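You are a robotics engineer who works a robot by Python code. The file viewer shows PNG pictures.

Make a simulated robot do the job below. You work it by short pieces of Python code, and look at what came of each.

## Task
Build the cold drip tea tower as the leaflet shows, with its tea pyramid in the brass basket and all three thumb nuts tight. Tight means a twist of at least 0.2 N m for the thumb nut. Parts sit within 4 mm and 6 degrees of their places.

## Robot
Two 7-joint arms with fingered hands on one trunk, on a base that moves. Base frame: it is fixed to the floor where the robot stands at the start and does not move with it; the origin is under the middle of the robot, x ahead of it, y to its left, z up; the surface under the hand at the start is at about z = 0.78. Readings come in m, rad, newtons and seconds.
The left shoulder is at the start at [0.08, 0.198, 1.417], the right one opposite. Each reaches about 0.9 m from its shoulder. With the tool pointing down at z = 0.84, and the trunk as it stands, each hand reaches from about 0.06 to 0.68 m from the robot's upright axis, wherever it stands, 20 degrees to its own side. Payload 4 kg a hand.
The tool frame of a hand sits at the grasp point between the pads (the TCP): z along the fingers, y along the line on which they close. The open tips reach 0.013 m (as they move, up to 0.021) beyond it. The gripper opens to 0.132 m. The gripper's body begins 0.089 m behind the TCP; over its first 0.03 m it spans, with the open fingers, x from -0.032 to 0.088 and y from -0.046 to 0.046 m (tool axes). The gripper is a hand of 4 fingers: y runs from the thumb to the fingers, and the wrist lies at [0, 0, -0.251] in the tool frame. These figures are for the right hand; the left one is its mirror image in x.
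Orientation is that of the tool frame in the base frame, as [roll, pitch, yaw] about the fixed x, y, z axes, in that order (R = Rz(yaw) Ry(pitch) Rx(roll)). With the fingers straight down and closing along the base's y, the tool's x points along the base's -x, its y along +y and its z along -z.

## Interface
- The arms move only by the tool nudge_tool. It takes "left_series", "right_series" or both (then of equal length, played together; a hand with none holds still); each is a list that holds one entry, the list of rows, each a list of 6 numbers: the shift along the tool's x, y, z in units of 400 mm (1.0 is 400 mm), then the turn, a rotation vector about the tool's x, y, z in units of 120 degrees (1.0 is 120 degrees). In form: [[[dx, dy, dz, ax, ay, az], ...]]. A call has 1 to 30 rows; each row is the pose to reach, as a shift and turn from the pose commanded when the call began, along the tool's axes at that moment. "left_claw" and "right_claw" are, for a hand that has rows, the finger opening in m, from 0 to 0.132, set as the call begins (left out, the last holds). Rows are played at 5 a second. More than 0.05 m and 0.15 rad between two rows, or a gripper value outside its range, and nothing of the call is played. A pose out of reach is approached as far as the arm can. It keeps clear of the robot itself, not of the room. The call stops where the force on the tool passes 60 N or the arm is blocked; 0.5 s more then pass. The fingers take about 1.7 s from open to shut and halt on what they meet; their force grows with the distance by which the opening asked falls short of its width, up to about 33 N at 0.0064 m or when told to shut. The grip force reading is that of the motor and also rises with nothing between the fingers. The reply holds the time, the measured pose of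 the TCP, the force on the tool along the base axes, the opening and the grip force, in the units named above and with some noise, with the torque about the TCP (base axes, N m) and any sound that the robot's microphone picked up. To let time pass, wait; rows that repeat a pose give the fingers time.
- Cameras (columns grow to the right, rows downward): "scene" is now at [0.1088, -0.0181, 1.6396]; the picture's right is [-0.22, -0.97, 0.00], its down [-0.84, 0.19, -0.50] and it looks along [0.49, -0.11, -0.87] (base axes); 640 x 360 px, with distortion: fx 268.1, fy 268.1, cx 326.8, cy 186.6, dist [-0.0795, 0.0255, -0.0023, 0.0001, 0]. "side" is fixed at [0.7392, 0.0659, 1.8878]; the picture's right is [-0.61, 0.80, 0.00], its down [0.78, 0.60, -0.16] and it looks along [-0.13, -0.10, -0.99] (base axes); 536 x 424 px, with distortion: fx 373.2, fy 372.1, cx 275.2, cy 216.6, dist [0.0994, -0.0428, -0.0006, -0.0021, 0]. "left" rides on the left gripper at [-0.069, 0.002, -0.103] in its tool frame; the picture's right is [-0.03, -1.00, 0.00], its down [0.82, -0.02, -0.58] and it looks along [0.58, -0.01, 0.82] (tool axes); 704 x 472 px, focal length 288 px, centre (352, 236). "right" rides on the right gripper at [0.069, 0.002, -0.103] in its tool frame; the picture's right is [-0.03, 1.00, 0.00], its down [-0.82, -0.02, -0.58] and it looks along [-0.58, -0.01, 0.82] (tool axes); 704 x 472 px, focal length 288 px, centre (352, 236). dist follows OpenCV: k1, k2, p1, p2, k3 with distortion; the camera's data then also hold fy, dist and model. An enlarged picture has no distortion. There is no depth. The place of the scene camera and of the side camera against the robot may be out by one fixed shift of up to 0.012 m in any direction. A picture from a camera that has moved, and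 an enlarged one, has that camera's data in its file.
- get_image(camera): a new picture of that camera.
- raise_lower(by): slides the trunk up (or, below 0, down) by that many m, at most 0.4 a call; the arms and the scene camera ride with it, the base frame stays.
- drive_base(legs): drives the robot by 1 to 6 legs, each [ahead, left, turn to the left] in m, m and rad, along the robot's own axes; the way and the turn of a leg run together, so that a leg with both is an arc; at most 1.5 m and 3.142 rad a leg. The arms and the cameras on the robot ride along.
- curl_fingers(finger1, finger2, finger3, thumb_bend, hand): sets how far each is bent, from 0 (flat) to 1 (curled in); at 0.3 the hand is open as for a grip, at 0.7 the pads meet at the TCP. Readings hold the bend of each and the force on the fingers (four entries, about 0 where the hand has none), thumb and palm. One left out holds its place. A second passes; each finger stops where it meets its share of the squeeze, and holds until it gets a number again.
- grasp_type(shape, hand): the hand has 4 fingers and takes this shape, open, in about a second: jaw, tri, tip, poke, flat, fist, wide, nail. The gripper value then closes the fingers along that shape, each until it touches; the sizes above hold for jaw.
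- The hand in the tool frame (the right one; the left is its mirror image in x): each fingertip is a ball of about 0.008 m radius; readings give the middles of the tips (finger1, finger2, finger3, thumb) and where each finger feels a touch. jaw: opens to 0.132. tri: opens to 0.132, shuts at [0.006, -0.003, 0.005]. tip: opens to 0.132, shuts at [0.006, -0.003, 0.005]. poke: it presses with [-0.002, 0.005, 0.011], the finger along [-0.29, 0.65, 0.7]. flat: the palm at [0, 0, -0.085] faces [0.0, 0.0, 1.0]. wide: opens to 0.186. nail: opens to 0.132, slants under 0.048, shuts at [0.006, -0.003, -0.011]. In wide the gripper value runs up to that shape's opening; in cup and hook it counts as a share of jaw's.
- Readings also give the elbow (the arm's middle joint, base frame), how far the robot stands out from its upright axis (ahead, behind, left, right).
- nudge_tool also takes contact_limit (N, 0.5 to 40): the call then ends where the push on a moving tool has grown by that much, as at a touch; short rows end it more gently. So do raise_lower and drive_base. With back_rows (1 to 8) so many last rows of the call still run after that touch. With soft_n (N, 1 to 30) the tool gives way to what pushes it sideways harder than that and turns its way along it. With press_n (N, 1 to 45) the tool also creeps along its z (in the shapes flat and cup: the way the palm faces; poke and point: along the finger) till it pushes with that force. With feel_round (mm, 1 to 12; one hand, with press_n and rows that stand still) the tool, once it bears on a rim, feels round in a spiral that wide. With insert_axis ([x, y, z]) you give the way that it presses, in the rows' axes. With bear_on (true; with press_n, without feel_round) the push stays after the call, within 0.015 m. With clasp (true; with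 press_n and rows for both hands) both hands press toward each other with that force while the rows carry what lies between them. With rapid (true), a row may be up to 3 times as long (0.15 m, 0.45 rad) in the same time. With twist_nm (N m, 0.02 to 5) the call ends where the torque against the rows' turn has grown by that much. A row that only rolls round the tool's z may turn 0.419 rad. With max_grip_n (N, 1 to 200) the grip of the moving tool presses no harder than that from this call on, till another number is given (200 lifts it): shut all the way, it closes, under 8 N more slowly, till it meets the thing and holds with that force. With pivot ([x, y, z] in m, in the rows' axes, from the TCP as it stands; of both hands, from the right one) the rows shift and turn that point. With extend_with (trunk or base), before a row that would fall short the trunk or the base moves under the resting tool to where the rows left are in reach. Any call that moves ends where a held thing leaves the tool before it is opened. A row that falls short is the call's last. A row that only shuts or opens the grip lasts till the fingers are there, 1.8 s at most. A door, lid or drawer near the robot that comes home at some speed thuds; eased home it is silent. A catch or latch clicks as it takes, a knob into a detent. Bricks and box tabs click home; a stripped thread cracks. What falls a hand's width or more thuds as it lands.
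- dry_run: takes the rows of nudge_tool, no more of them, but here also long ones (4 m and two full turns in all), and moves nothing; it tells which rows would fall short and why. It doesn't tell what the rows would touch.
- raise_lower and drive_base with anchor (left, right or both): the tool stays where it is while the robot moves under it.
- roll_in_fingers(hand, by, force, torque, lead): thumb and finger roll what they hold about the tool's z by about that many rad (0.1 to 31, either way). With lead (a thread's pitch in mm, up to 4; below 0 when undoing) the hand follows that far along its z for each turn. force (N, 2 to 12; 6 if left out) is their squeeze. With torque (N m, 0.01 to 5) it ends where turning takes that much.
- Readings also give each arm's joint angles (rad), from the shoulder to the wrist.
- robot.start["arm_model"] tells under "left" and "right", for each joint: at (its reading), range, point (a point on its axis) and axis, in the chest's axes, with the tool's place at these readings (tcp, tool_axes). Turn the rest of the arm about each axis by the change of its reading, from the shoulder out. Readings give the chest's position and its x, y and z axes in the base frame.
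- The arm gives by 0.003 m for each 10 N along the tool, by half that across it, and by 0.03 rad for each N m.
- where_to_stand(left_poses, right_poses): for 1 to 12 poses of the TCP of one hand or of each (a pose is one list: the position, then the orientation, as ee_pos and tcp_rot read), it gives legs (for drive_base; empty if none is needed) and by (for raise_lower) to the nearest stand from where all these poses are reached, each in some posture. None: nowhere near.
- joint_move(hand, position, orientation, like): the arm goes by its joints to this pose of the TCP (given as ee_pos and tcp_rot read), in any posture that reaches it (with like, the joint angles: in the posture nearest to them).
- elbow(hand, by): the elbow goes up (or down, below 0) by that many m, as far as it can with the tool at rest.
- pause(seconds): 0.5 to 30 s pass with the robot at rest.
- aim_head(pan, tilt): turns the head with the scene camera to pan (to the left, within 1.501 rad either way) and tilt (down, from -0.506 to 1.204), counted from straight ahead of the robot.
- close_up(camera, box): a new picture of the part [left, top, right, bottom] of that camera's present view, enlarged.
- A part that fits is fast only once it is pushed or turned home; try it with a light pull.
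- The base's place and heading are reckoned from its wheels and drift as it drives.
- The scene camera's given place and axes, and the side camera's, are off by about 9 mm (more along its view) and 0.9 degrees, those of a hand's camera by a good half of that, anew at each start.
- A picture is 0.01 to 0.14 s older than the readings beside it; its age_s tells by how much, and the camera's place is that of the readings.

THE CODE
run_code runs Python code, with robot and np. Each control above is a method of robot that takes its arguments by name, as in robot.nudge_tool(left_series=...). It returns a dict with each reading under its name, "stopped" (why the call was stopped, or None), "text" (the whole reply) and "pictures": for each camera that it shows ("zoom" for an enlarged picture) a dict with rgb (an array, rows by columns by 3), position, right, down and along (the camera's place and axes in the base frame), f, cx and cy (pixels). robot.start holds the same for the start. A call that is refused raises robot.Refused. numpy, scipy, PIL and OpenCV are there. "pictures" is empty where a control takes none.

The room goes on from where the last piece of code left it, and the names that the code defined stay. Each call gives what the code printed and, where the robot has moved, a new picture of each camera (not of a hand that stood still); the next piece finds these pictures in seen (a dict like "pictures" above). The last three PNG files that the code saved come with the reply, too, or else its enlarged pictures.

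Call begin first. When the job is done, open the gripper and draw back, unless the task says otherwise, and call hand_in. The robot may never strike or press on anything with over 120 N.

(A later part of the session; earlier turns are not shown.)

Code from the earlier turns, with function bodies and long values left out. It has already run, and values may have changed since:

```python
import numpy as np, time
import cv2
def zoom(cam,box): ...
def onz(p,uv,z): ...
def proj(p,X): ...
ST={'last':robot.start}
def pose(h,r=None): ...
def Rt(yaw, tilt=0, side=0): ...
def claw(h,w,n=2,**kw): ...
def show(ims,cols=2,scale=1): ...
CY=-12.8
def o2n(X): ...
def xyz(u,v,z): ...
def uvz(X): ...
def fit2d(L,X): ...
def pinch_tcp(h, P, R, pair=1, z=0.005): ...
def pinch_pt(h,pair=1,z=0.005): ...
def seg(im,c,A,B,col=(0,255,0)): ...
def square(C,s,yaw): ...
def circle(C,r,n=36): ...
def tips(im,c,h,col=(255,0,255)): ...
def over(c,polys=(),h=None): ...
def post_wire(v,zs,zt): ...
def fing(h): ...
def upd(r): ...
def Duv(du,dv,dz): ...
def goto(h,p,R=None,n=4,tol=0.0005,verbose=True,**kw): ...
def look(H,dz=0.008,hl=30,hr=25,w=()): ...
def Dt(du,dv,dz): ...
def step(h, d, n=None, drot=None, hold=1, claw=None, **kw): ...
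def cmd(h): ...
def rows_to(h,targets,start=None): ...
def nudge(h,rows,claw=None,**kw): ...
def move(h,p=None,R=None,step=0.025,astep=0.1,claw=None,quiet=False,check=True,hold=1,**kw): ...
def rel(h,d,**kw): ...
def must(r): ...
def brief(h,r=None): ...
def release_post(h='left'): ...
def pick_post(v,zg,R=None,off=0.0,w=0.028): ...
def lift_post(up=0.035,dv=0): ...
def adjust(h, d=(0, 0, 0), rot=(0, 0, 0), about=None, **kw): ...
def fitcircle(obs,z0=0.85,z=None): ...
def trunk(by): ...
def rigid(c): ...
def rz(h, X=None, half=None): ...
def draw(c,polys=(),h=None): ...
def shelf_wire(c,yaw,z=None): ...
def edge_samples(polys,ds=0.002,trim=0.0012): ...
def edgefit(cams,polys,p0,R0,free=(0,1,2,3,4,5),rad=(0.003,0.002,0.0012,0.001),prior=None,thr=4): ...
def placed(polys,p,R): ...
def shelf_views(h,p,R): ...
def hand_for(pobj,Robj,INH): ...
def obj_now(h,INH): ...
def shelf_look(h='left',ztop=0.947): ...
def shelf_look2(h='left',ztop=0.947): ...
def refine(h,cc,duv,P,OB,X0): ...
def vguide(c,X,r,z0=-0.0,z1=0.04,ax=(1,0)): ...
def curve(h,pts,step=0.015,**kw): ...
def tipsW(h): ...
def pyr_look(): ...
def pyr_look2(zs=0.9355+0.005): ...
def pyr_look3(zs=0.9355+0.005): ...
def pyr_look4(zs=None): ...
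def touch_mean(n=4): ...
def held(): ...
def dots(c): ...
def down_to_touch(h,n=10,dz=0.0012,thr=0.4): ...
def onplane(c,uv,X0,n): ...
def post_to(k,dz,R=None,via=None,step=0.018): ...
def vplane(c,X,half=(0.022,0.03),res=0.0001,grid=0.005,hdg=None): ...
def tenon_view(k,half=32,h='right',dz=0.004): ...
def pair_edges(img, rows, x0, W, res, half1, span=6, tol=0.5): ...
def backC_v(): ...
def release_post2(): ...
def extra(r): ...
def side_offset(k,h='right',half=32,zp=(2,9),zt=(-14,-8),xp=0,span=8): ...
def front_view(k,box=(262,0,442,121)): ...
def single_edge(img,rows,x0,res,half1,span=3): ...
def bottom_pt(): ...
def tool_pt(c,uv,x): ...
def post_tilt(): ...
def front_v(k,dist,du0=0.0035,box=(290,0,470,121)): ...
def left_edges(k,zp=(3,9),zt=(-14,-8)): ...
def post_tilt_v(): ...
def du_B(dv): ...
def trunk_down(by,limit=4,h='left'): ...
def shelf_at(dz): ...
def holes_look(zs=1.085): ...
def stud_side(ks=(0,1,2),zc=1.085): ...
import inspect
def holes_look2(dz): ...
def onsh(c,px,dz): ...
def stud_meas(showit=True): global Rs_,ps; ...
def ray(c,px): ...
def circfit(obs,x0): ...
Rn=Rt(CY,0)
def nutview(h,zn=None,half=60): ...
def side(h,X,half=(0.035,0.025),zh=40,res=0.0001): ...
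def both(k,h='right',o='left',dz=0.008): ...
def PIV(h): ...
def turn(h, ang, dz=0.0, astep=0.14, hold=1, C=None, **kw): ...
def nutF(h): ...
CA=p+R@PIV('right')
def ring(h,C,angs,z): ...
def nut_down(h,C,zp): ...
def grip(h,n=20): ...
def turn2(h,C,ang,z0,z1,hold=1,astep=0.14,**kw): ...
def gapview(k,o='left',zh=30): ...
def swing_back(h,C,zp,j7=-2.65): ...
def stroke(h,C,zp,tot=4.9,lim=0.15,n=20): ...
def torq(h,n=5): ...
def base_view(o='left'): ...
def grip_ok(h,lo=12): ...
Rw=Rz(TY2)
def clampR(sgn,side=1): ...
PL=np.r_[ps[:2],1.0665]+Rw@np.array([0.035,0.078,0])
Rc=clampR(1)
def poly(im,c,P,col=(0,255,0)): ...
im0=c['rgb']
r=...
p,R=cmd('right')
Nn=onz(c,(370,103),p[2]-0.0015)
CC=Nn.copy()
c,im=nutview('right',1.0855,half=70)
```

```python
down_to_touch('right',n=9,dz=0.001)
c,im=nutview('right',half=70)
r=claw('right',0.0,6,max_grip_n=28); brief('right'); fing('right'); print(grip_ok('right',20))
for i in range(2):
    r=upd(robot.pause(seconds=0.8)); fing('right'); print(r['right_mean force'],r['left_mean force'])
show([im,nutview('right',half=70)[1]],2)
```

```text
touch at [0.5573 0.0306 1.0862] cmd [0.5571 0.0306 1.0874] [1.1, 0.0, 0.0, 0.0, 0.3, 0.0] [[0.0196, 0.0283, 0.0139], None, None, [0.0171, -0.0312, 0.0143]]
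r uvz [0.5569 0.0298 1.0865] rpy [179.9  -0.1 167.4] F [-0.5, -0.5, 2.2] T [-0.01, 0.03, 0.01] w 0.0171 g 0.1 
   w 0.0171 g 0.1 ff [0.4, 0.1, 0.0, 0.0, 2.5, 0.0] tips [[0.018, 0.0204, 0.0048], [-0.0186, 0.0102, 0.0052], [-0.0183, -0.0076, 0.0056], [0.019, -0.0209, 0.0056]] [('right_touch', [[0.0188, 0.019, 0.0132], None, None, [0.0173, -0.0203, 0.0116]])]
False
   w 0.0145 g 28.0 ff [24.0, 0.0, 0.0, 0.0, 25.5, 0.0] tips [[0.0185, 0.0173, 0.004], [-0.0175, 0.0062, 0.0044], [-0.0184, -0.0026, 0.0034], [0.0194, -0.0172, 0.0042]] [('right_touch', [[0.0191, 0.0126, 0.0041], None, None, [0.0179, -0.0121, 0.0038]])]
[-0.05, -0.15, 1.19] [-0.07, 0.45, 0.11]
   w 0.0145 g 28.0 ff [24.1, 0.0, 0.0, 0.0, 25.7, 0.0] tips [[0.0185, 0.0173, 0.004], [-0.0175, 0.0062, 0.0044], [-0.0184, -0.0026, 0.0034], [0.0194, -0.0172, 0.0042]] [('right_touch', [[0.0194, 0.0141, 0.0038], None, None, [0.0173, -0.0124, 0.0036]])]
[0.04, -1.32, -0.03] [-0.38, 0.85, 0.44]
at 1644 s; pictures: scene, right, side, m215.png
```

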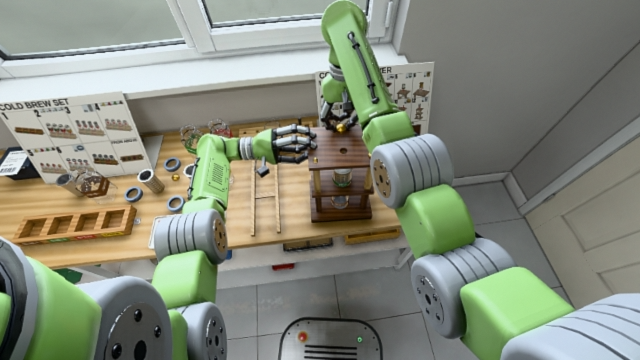

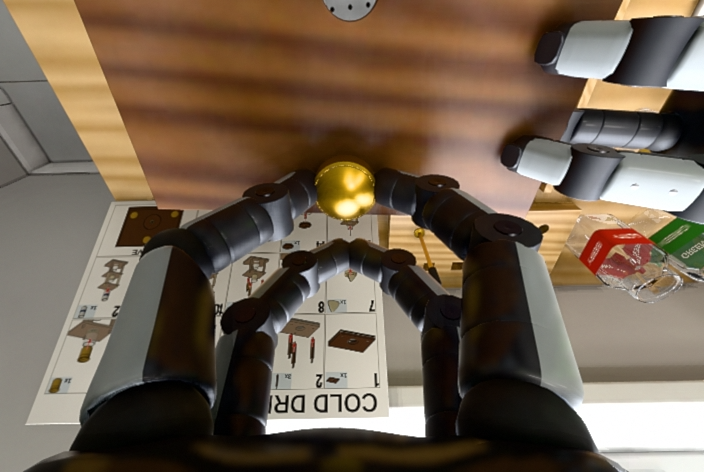

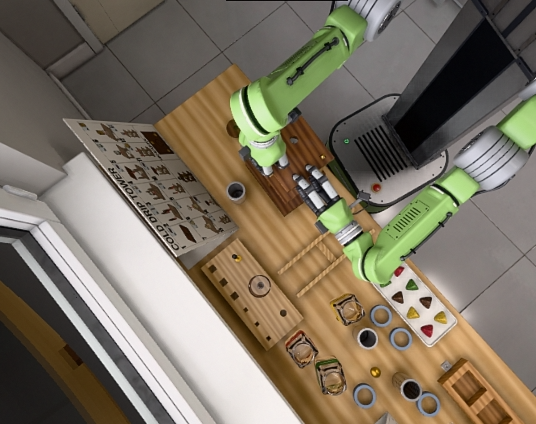

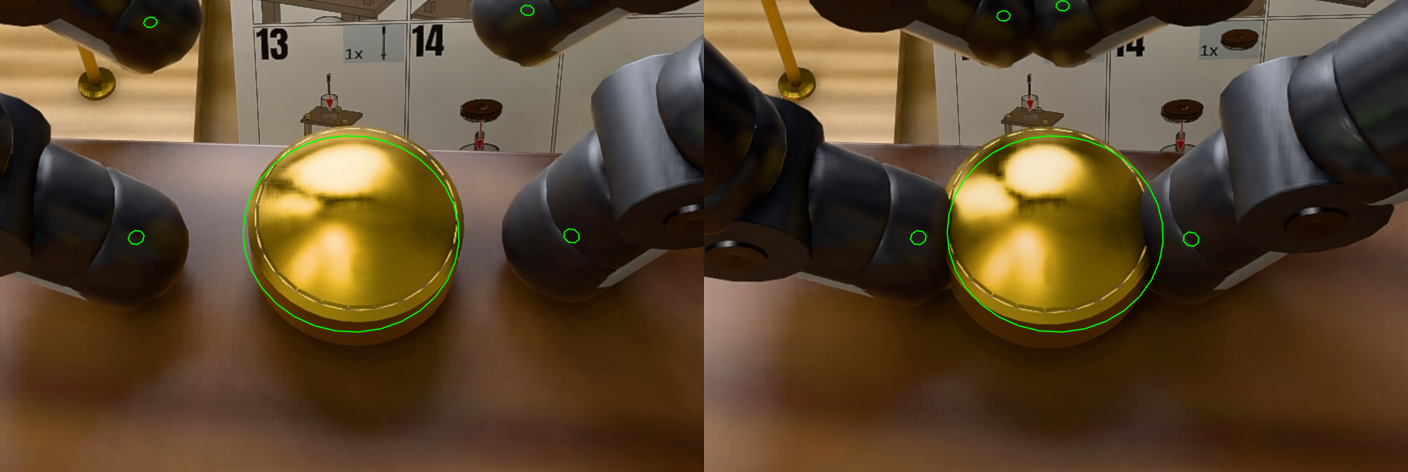

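```python
p,R=cmd('right'); Cn=p+R@PIV('right'); Cn[2]=(pose('right')[0]+R@PIV('right'))[2]; print(uvz(Cn))
t0=torq('right',3)
for i in range(4):
    r=turn2('right',Cn,0.6,Cn[2],Cn[2],astep=0.06,twist_nm=0.12); print(r['stopped']); t=torq('right',2); print('     left',ST['last']['left_mean force'])
    if r['stopped'] or not grip_ok('right',18): break
fing('right'); show([nutview('right',half=70)[1]],1)
```

```text
[0.5389 0.0314 1.0814]
  twist about nut -0.029 F [-0.18 -1.02  0.08] T [-0.01  -0.023 -0.01 ] ff [24.1, 0.0, 0.1, 0.0, 25.7, 0.1] j7 -0.459 pinch [0.5396 0.0305 1.0814]
None
  twist about nut 0.105 F [ 0.11  0.74 -0.39] T [-0.005 -0.005  0.095] ff [24.9, 0.1, 0.0, 0.1, 24.2, 0.0] j7 0.07 pinch [0.5384 0.0295 1.0798]
     left [0.71, -0.6, 0.73]
stopped in row 10 (right hand): the torque grew by the amount asked; the commanded pose is now the measured one
  twist about nut 0.162 F [ 0.22 -0.63 -0.14] T [-0.045 -0.015  0.16 ] ff [24.8, 0.1, 0.0, 0.1, 24.5, 0.0] j7 0.541 pinch [0.5383 0.0296 1.0809]
     left [0.46, 0.21, 0.32]
   w 0.0145 g 27.9 ff [24.8, 0.1, 0.0, 0.1, 24.5, 0.0] tips [[0.0185, 0.0173, 0.004], [-0.0175, 0.0062, 0.0044], [-0.0184, -0.0026, 0.0034], [0.0181, -0.0169, 0.0039]] [('right_touch', [[0.0177, 0.0136, 0.004], None, None, [0.0184, -0.0118, 0.005]])]
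at 1655 s; pictures: scene, right, side, m216.png
```

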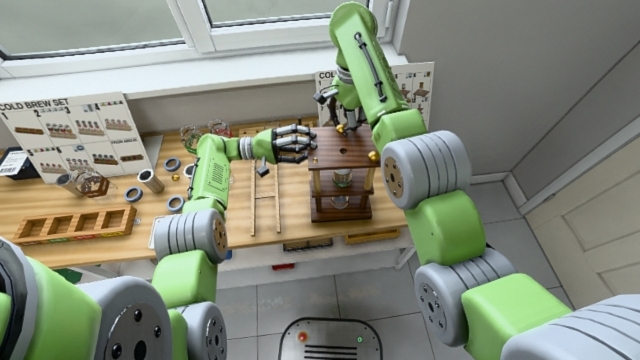

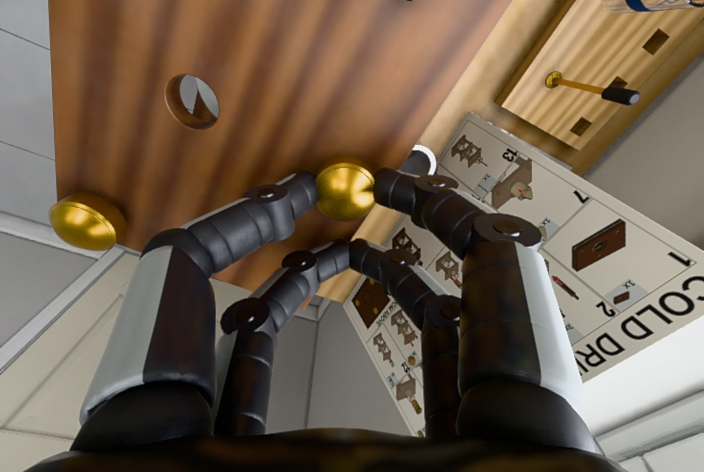

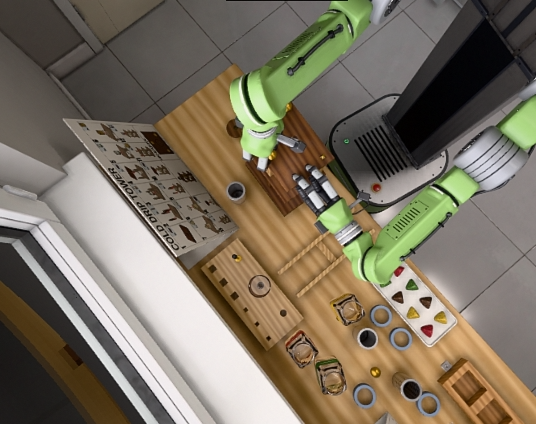

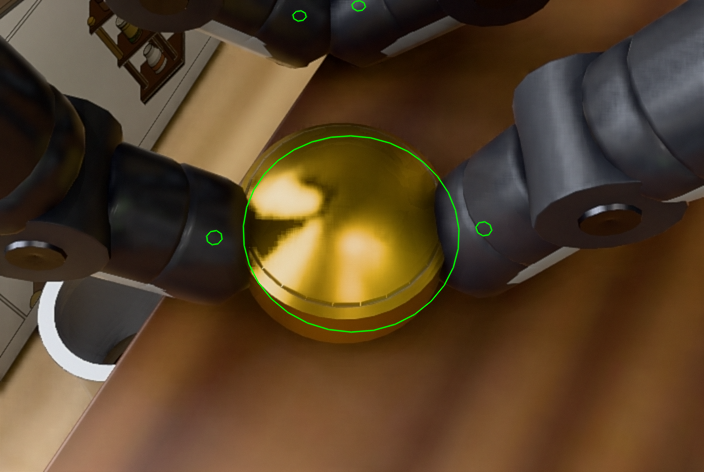

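```python
c,im=nutview('right',half=70); p,R=cmd('right')
Cn=p+R@PIV('right')+R@np.array([-0.001,0,0]); 
for i in range(7):
    r=turn2('right',Cn,0.1,Cn[2],Cn[2],astep=0.035,hold=1); t=torq('right',4); print('     left',ST['last']['left_mean force'],ST['last']['left_ft_torque'])
    if t>0.30 or r['stopped'] or not grip_ok('right',18): break
fing('right'); show([nutview('right',half=70)[1]],1)
```

```text
twist about nut 0.199 F [-0.26 -0.51  0.28] T [-0.048 -0.012  0.205] ff [24.5, 0.0, 0.1, 0.1, 25.2, 0.1] j7 0.627 pinch [0.5371 0.0305 1.0809]
     left [0.47, -0.35, 0.43] [-0.03, 0.04, -0.04]
  twist about nut 0.185 F [-0.96 -0.41  0.07] T [0.015 0.    0.202] ff [24.9, 0.0, 0.0, 0.1, 25.8, 0.0] j7 0.716 pinch [0.5396 0.0301 1.0798]
     left [1.19, -0.27, -0.33] [0.01, 0.08, -0.02]
  twist about nut 0.213 F [-0.7   0.78 -0.15] T [-0.052  0.002  0.227] ff [24.5, 0.0, 0.0, 0.0, 25.3, 0.0] j7 0.81 pinch [0.5387 0.0296 1.0817]
     left [1.01, -1.2, 1.11] [-0.03, 0.04, -0.05]
  twist about nut 0.231 F [-1.25  1.18 -0.05] T [-0.025  0.02   0.258] ff [25.3, 0.0, 0.1, 0.1, 26.7, 0.1] j7 0.902 pinch [0.5404 0.0285 1.08  ]
     left [1.29, -1.52, 0.27] [-0.01, 0.04, -0.04]
  twist about nut 0.245 F [-0.52  1.48 -0.04] T [-0.032  0.028  0.262] ff [25.5, 0.0, 0.0, 0.0, 26.6, 0.0] j7 0.991 pinch [0.5398 0.0288 1.0812]
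     left [1.56, -2.12, 1.2] [-0.02, 0.0, -0.11]
  twist about nut 0.249 F [-0.7   1.3   0.03] T [-0.01   0.028  0.27 ] ff [25.8, 0.0, 0.1, 0.0, 27.1, 0.0] j7 1.087 pinch [0.5386 0.0293 1.0796]
     left [1.46, -1.74, 0.27] [-0.05, -0.03, -0.08]
  twist about nut 0.273 F [-1.14  1.54 -0.02] T [-0.038  0.038  0.305] ff [26.0, 0.1, 0.1, 0.0, 27.7, 0.1] j7 1.187 pinch [0.538  0.0286 1.0803]
     left [1.29, -1.95, 0.89] [-0.02, -0.01, -0.05]
   w 0.0143 g 28.5 ff [26.0, 0.1, 0.1, 0.0, 27.7, 0.1] tips [[0.0187, 0.017, 0.0042], [-0.0174, 0.0046, 0.004], [-0.0178, -0.0023, 0.0042], [0.0181, -0.0169, 0.0039]] [('right_touch', [[0.0175, 0.0132, 0.0042], None, None, [0.0188, -0.0116, 0.0039]])]
at 1679 s; pictures: scene, right, side, m217.png
```

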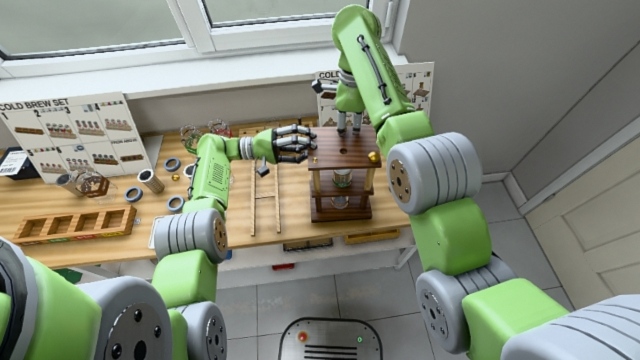

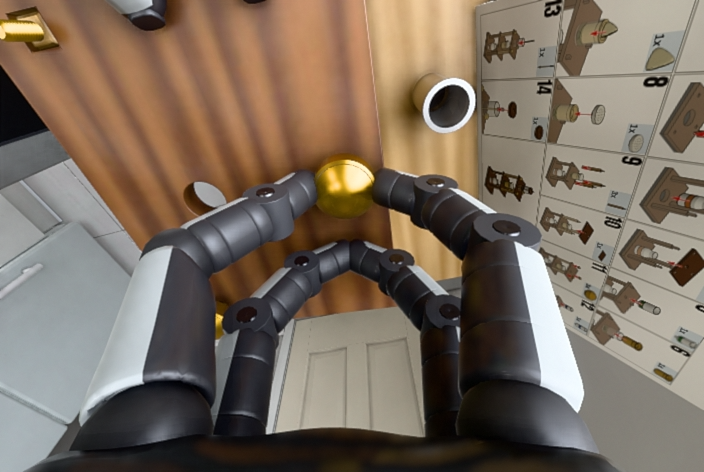

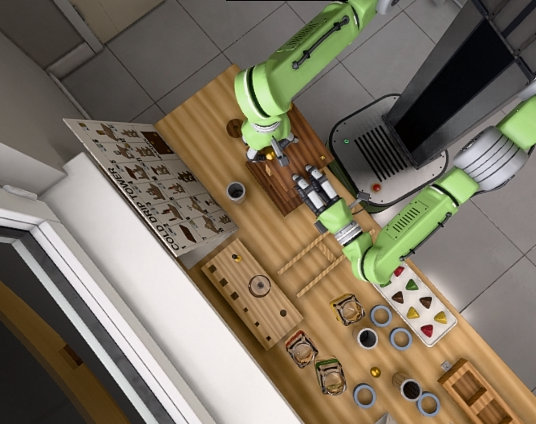

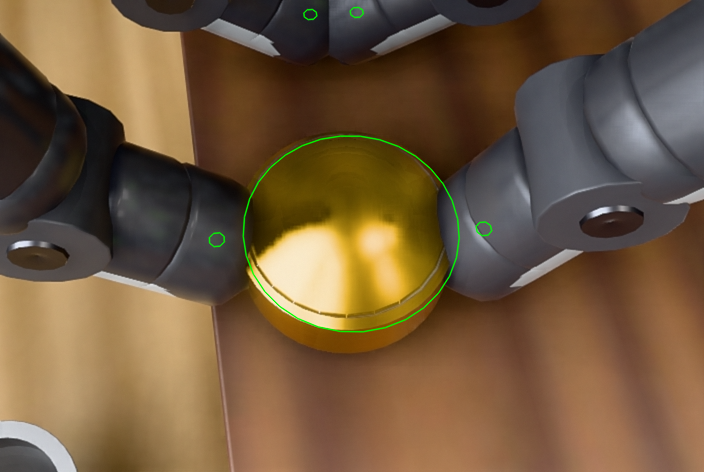

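```python
for i in range(5):
    r=turn2('right',Cn,0.1,Cn[2],Cn[2],astep=0.035,hold=1); t=torq('right',4)
    if t>0.325 or r['stopped'] or not grip_ok('right',18): break
fing('right'); show([nutview('right',half=70)[1]],1)
```

```text
twist about nut 0.300 F [-1.83  0.76 -1.24] T [-0.042  0.053  0.335] ff [26.0, 0.1, 0.1, 0.0, 27.9, 0.0] j7 1.295 pinch [0.5391 0.0297 1.082 ]
  twist about nut 0.307 F [-2.77  1.67 -1.64] T [-0.05   0.062  0.365] ff [25.5, 0.1, 0.1, 0.0, 28.7, 0.0] j7 1.396 pinch [0.5401 0.0285 1.081 ]
  twist about nut 0.409 F [-1.8   1.6  -0.09] T [-0.025  0.03   0.452] ff [27.5, 0.0, 0.0, 0.0, 29.8, 0.0] j7 1.496 pinch [0.5381 0.0287 1.0805]
   w 0.0143 g 28.2 ff [27.5, 0.0, 0.0, 0.0, 29.8, 0.0] tips [[0.0187, 0.017, 0.0042], [-0.0174, 0.0046, 0.004], [-0.0178, -0.0023, 0.0042], [0.0181, -0.0169, 0.0039]] [('right_touch', [[0.0185, 0.0131, 0.0032], None, None, [0.019, -0.0128, 0.0042]])]
at 1689 s; pictures: scene, right, side, m218.png
```

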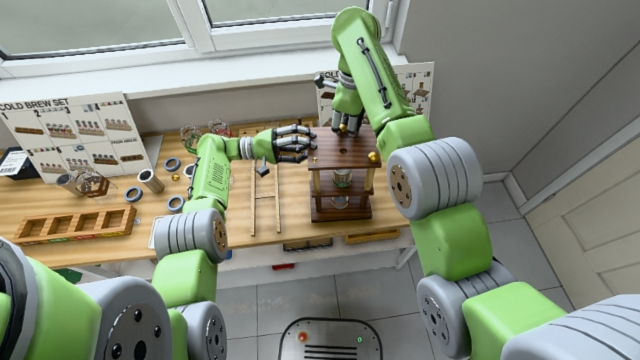

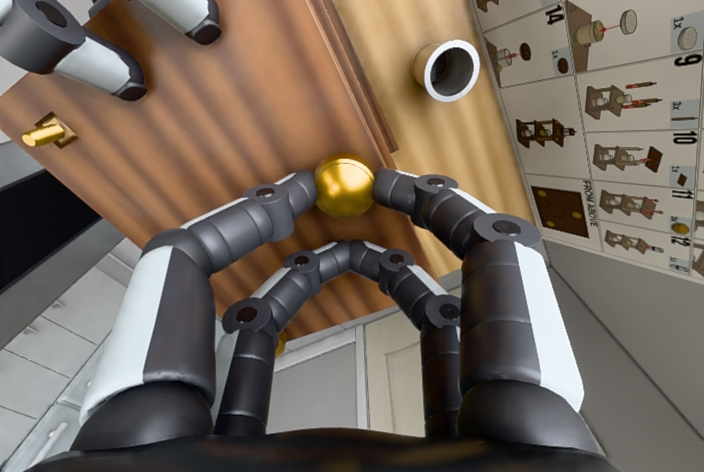

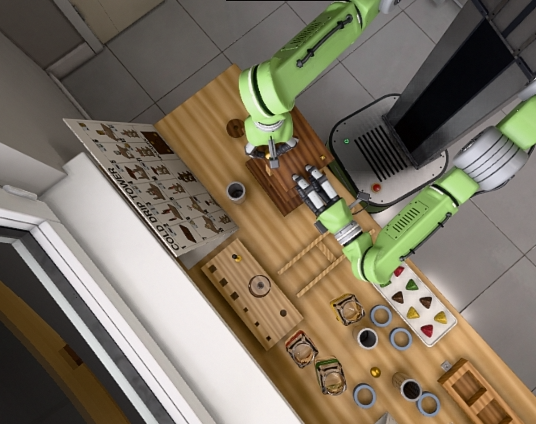

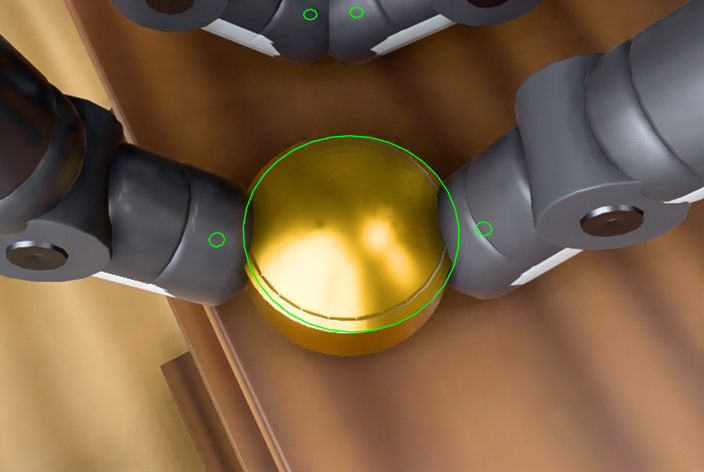

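```python
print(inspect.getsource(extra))
claw('right',0.042,5); brief('right'); fing('right')
rel('right',[0,0,0.03],step=0.008,check=False,quiet=True)
RA=Rt(CY+60,0)
move('right',np.r_[CA[:2],1.113]-RA@PIV('right'),RA,step=0.015,astep=0.12,quiet=True); print(ST['last']['right_joint angles'],ST['last']['chest position'])
move('right',np.r_[CA[:2],1.090]-RA@PIV('right'),RA,step=0.006,check=False,hold=2); brief('left')
c,im=nutview('right',1.0850,half=70); show([im],1)
```

```text
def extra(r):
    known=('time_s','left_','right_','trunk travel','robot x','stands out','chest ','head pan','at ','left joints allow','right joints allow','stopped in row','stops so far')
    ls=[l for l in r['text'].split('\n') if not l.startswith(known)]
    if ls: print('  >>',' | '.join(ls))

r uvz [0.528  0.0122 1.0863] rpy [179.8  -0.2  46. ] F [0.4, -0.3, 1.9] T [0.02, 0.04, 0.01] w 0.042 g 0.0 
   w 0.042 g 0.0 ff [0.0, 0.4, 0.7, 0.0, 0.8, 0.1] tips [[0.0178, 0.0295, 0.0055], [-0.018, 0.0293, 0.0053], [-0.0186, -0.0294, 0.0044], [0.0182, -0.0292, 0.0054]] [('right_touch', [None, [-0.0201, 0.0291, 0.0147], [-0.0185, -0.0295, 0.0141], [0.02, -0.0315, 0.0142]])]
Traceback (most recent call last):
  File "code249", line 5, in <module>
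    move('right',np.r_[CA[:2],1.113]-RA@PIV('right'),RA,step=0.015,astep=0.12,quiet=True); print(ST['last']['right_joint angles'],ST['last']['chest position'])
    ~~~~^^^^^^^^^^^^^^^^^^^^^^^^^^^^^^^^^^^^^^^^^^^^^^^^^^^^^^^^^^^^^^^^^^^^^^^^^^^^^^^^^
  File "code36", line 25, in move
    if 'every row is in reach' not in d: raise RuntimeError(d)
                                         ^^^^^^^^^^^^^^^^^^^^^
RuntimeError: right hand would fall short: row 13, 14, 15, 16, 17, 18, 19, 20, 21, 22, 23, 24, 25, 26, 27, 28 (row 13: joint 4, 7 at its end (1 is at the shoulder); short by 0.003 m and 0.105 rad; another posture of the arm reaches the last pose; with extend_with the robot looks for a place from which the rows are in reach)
at 1693 s; pictures: scene, right, side
```

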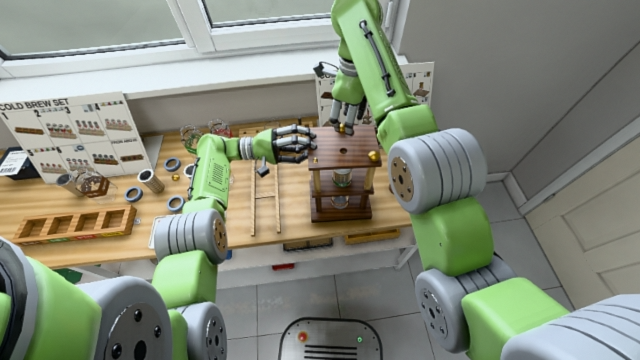

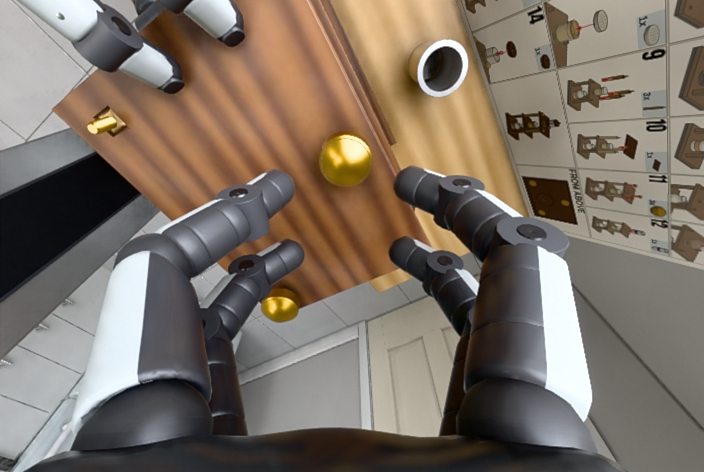

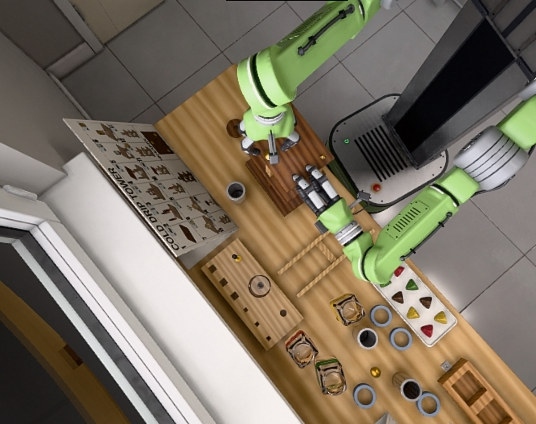

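```python
move('right',np.r_[CA[:2],1.113]-Rn@PIV('right'),Rn,step=0.015,astep=0.12,quiet=True); print(ST['last']['right_joint angles'],ST['last']['chest position'])
move('right',np.r_[CA[:2],1.088]-Rn@PIV('right'),Rn,step=0.006,check=False,hold=2); brief('left')
c,im=nutview('right',1.0850,half=70); show([im],1)
```

```text
[-0.237, 0.101, 1.531, 0.421, 1.251, -2.806, -0.244] [-0.0232, 0.1484, 1.3804]
r uvz [ 0.4603 -0.0361  1.0914] rpy [179.7  -0.1 167.1] F [-1.5, -0.8, -0.7] T [0.0, -0.01, 0.0] w 0.042 g 0.0 
l uvz [0.5101 0.1107 1.0653] rpy [ 90.   -0.3 -15.2] F [1.1, 0.1, -0.1] T [-0.02, -0.11, 0.03] w 0.0063 g 28.5
at 1699 s; pictures: scene, right, side, m219.png
```

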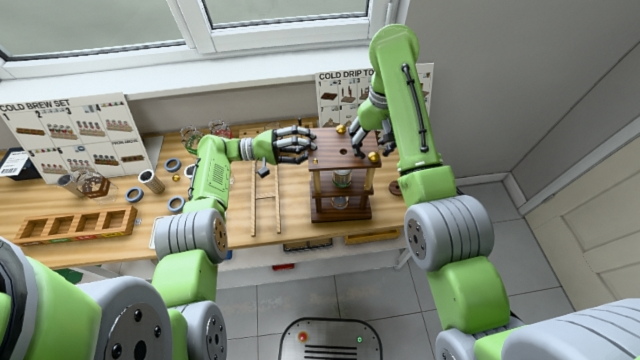

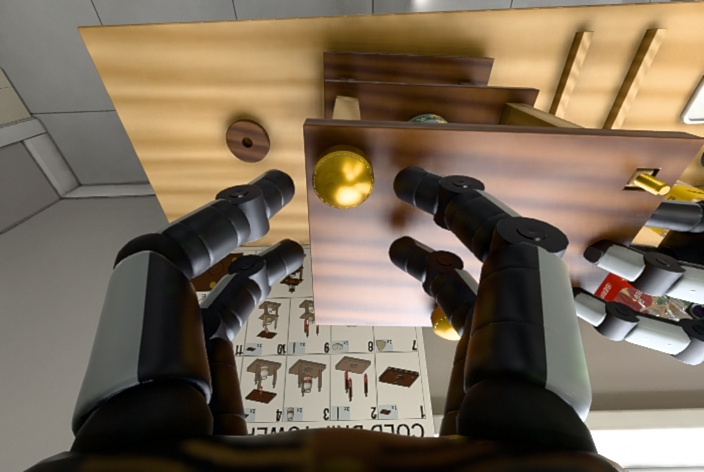

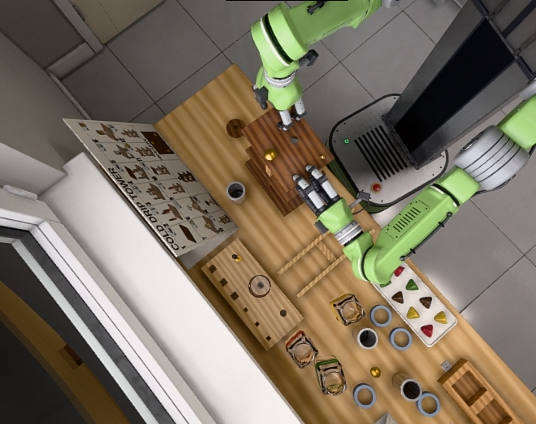

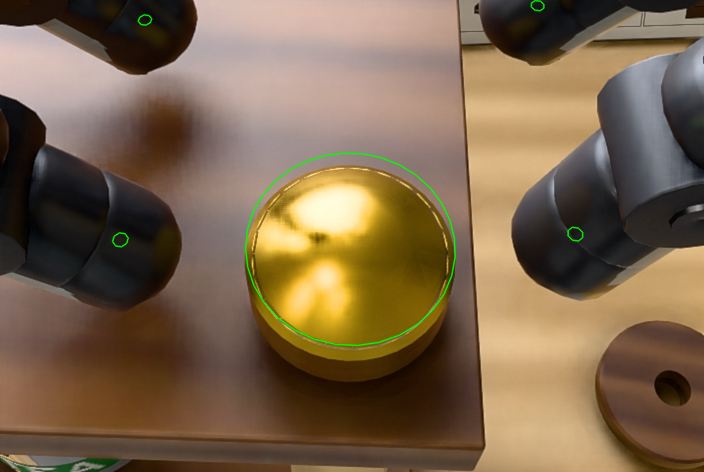

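```python
adjust('right',(-1.6,-0.6,0),quiet=True)
down_to_touch('right',n=10,dz=0.001)
c,im=nutview('right',half=70); show([im],1); print(ST['last']['right_joint angles'],ST['last']['chest position'])
```

```text
touch at [ 0.4558 -0.0365  1.0866] cmd [ 0.4572 -0.0371  1.0855] [0.5, 0.0, 0.0, 0.0, 0.1, 0.0] [[0.0193, 0.0291, 0.0149], None, None, None]
[-0.243, 0.042, 1.463, 0.506, 1.143, -2.686, -0.356] [-0.0242, 0.1498, 1.3845]
at 1704 s; pictures: scene, right, side, m220.png
```

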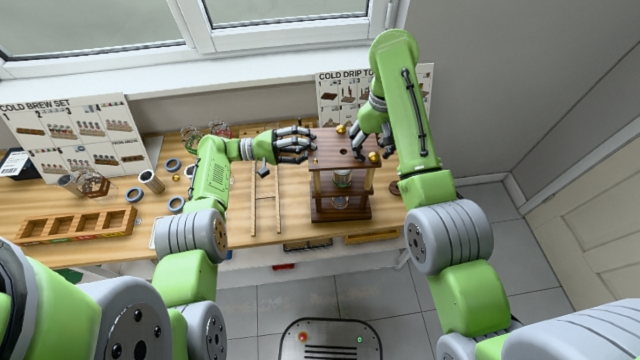

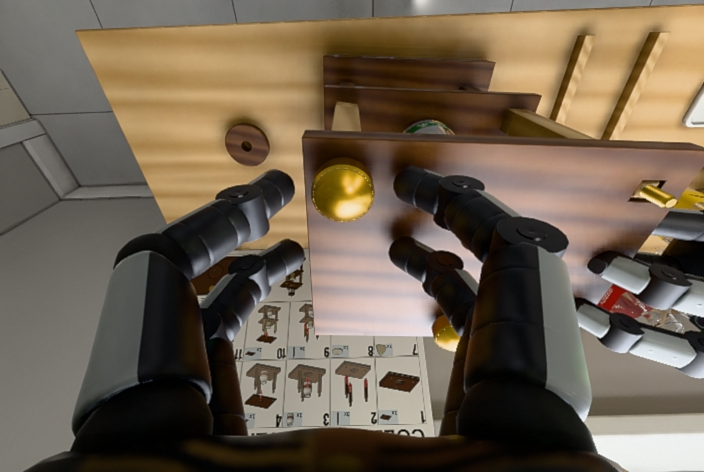

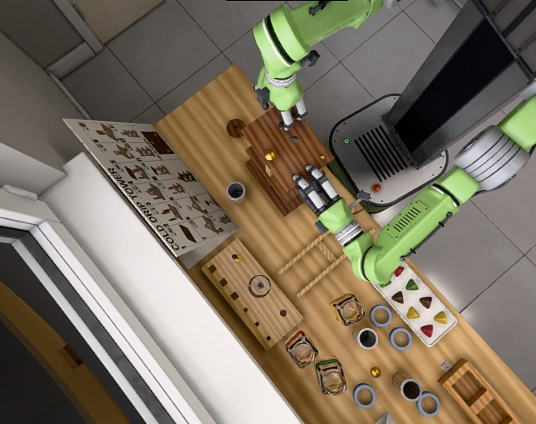

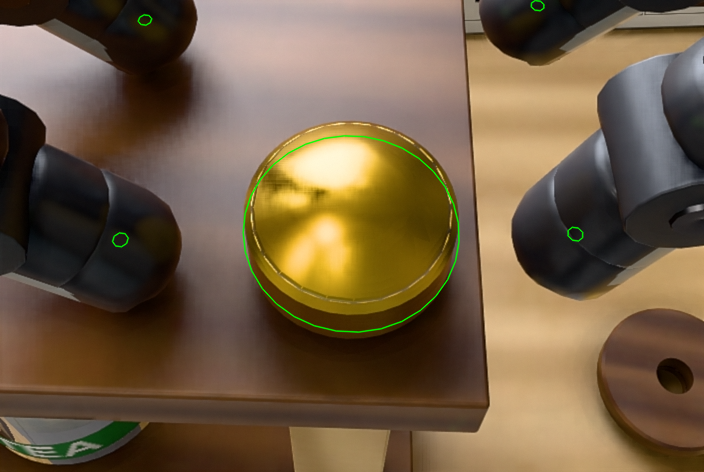

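```python
def nut_outline(h):
    c,im=nutview(h,half=70); a=cv2.GaussianBlur(c['rgb'],(0,0),1.2).astype(float)
    m=((a[...,2]<0.33*a[...,0])&(a[...,1]>0.66*a[...,0])&(a[...,0]>70))|((a[...,0]>235)&(a[...,1]>190)&(a[...,2]<215))
    m=m.astype(np.uint8); m[:60]=0; m[400:]=0; m[:,:200]=0; m[:,500:]=0
    m=cv2.morphologyEx(cv2.morphologyEx(m,cv2.MORPH_CLOSE,np.ones((7,7),np.uint8)),cv2.MORPH_OPEN,np.ones((5,5),np.uint8))
    n,lab,st,ce=cv2.connectedComponentsWithStats(m); j=1+np.argmax(st[1:,4]); x,y,w,hh=st[j,:4]
    cv2.rectangle(im,(int(x),int(y)),(int(x+w),int(y+hh)),(0,0,255),1)
    return x+w/2,y,w,im
def centre_nut(h,x0=346,y0=133,tol=5):
    for i in range(5):
        x,y,w,im=nut_outline(h); print('outline',x,y,w,ST['last'][h+'_finger forces'])
        if abs(w-216)>14: print('bad outline'); break
        if abs(x-x0)<=tol+2 and abs(y-y0)<=tol: break
        p,R=cmd(h); fw=-R[:,0] if h=='right' else R[:,0]; lf=np.cross([0,0,1],fw)
        move(h,p+0.7*(fw*(y0-y)/7.3+lf*(x0-x)/7.9)/1000,R,step=0.003,check=False,hold=2,quiet=True)
    return im
im=centre_nut('right'); brief('right'); fing('right'); show([im],1)
```

```text
outline 351.5 126 213 [0.5, 0.0, 0.0, 0.0, 0.1, 0.0]
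outline 349.5 126 213 [1.2, 0.8, 0.0, 0.1, 0.0, 0.0]
outline 345.0 133 214 [1.3, 0.8, 0.0, 0.0, 0.0, 0.0]
r uvz [ 0.4562 -0.0369  1.0862] rpy [179.6   0.  167. ] F [0.2, 0.3, 2.2] T [0.07, 0.02, 0.0] w 0.0419 g 0.0 
   w 0.0419 g 0.0 ff [1.3, 0.8, 0.0, 0.0, 0.0, 0.0] tips [[0.0178, 0.0295, 0.0055], [-0.018, 0.0293, 0.0053], [-0.0186, -0.0294, 0.0044], [0.0181, -0.029, 0.006]] [('right_touch', [[0.0179, 0.0289, 0.0144], [-0.0177, 0.0288, 0.0136], None, None])]
at 1705 s; pictures: scene, side, m221.png
```

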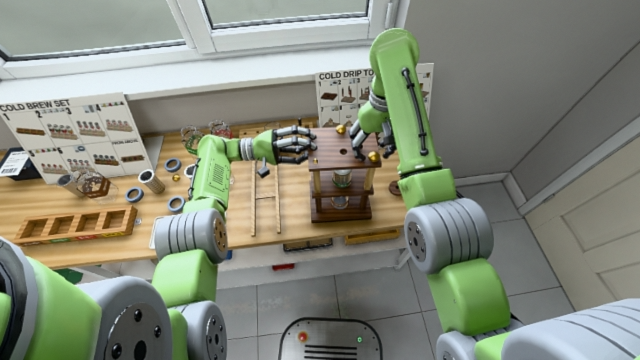

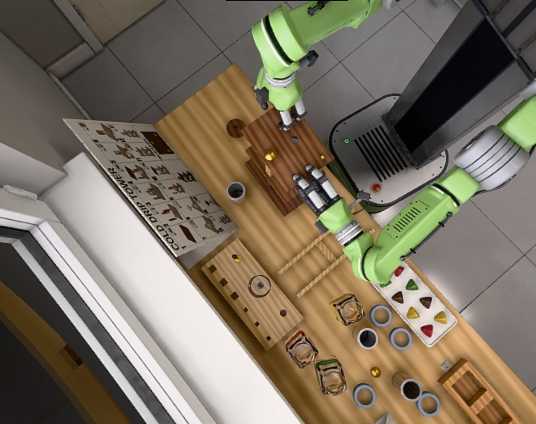

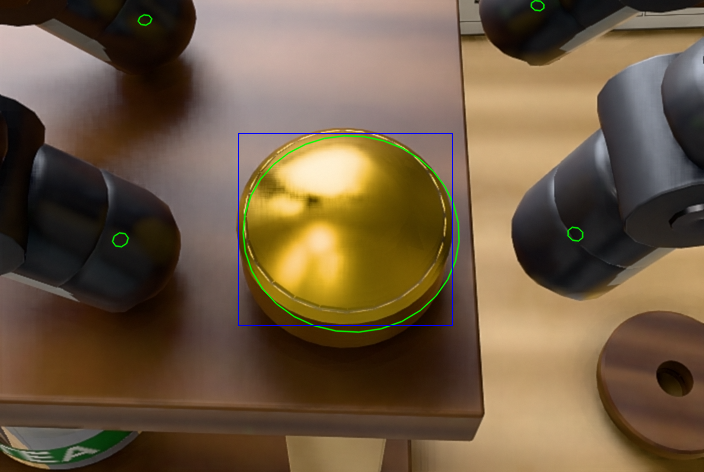

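```python
rel('right',[0,0,0.001],step=0.002,check=False,quiet=True); fing('right')
r=claw('right',0.0,8,max_grip_n=28); upd(robot.pause(seconds=0.8)); brief('right'); fing('right'); ok=grip_ok('right',18); print(ok)
if ok:
    p,R=cmd('right'); Cn=p+R@PIV('right'); t0=torq('right',3)
    for i in range(8):
        r=turn2('right',Cn,0.08,Cn[2],Cn[2],astep=0.03,hold=1); t=torq('right',4)
        if t>0.32 or r['stopped'] or not grip_ok('right',18): break
fing('right'); show([nutview('right',half=70)[1]],1)
```

```text
w 0.0419 g 0.0 ff [0.0, 0.1, 0.0, 0.0, 0.0, 0.0] tips [[0.0178, 0.0295, 0.0055], [-0.018, 0.0293, 0.0053], [-0.0186, -0.0294, 0.0044], [0.0181, -0.029, 0.006]] []
r uvz [ 0.4591 -0.038   1.0871] rpy [179.7  -0.1 167. ] F [-0.1, -0.9, 0.1] T [-0.07, -0.02, -0.06] w 0.0129 g 28.1 
   w 0.0129 g 28.1 ff [24.9, 0.0, 0.0, 0.0, 26.1, 0.0] tips [[0.0182, 0.0184, 0.0042], [-0.0178, 0.004, 0.0049], [-0.0184, -0.0061, 0.0043], [0.0178, -0.0158, 0.0044]] [('right_touch', [[0.0193, 0.0148, 0.0047], None, None, [0.0179, -0.0126, 0.0039]])]
True
  twist about nut -0.070 F [-0.52 -1.39 -0.08] T [-0.047 -0.027 -0.043] ff [24.7, 0.0, 0.1, 0.0, 26.3, 0.0] j7 -0.358 pinch [ 0.4409 -0.0371  1.0821]
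  twist about nut 0.040 F [-1.21 -1.58  0.05] T [-0.005 -0.015  0.075] ff [24.4, 0.1, 0.0, 0.0, 26.1, 0.0] j7 -0.297 pinch [ 0.439  -0.0353  1.0805]
  twist about nut 0.153 F [-1.11  0.51  0.12] T [ 0.012 -0.03   0.152] ff [25.2, 0.0, 0.1, 0.1, 24.7, 0.0] j7 -0.239 pinch [ 0.4401 -0.0356  1.0814]
  twist about nut 0.238 F [-0.53  1.29  0.16] T [ 0.01  -0.017  0.222] ff [26.7, 0.0, 0.0, 0.0, 25.4, 0.0] j7 -0.18 pinch [ 0.4395 -0.0365  1.0801]
  twist about nut 0.335 F [-0.12  1.72  0.09] T [-0.017 -0.025  0.31 ] ff [27.8, 0.0, 0.1, 0.0, 26.2, 0.1] j7 -0.115 pinch [ 0.4393 -0.0364  1.0816]
   w 0.0126 g 28.3 ff [27.8, 0.0, 0.1, 0.0, 26.2, 0.1] tips [[0.0182, 0.0184, 0.0042], [-0.0178, 0.004, 0.0049], [-0.0184, -0.0061, 0.0043], [0.017, -0.0158, 0.0037]] [('right_touch', [[0.0182, 0.0138, 0.0043], None, None, [0.0195, -0.0114, 0.0038]])]
at 1725 s; pictures: scene, right, side, m222.png
```

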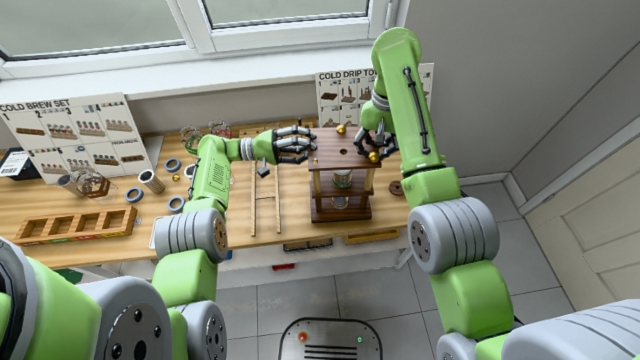

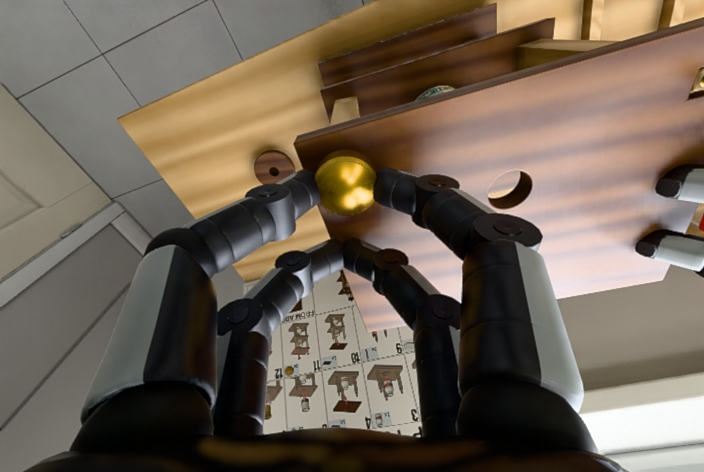

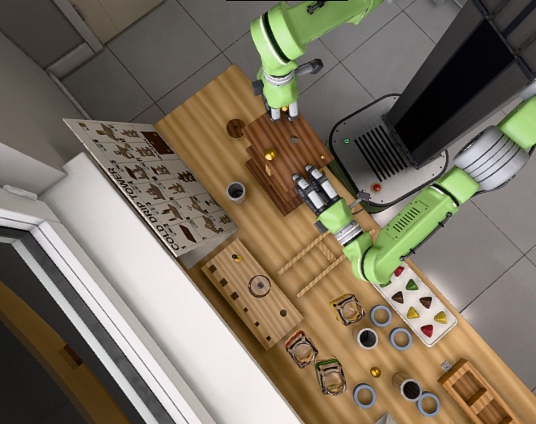

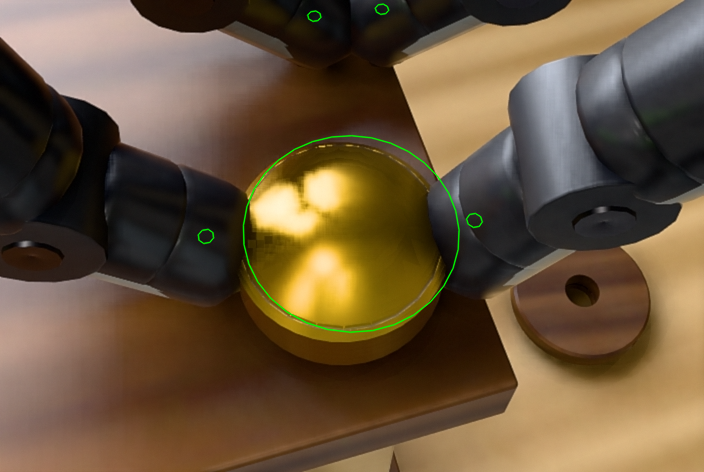

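```python
r=turn2('right',Cn,-0.15,Cn[2],Cn[2],astep=0.04,hold=1); torq('right',2)
claw('right',0.044,5); brief('right')
rel('right',[0,0,0.035],step=0.008,check=False,quiet=True)
move('right',xyz(0.44,-0.22,1.11),Rn,step=0.02)
claw('left',0.05,5); brief('left')
p,R=cmd('left'); move('left',p+Rw@np.array([0,0.06,0]),R,step=0.008,check=False)
move('left',p+Rw@np.array([0,0.15,0]),R,step=0.02)
sc=zoom('scene',[120,130,260,230])['rgb']; s=zoom('side',[320,300,440,424])['rgb']; s2=zoom('side',[225,85,345,225])['rgb']
show([sc,s,s2,rz('left',xyz(0.47,0.03,1.0),130)['rgb']],2)
```

```text
twist about nut 0.001 F [ 1.91  1.86 -0.22] T [ 0.    -0.045 -0.045] ff [26.7, 0.0, 0.0, 0.1, 24.1, 0.0] j7 -0.237 pinch [ 0.4403 -0.0375  1.0818]
r uvz [ 0.4572 -0.0416  1.0877] rpy [-180.    -0.1  157.2] F [1.1, 0.3, 1.0] T [0.03, 0.02, -0.02] w 0.0444 g 0.1 
r uvz [ 0.4391 -0.2222  1.1103] rpy [179.8   0.  166.6] F [-0.6, 0.5, -0.4] T [0.01, 0.01, 0.03] w 0.0443 g 0.0 
l uvz [0.5109 0.1109 1.0656] rpy [ 90.   -0.1 -15.4] F [0.0, 0.1, 0.8] T [-0.02, 0.01, 0.01] w 0.0492 g 0.1 
l uvz [0.512  0.1711 1.0658] rpy [ 90.   -0.1 -15.3] F [0.0, -0.2, 1.1] T [0.0, 0.0, 0.01] w 0.0492 g 0.1 
l uvz [0.5191 0.2599 1.0653] rpy [ 90.   -0.1 -15.4] F [0.1, -0.2, 0.0] T [-0.02, 0.01, 0.0] w 0.0493 g 0.1
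at 1740 s; pictures: scene, right, left, side, m223.png
```

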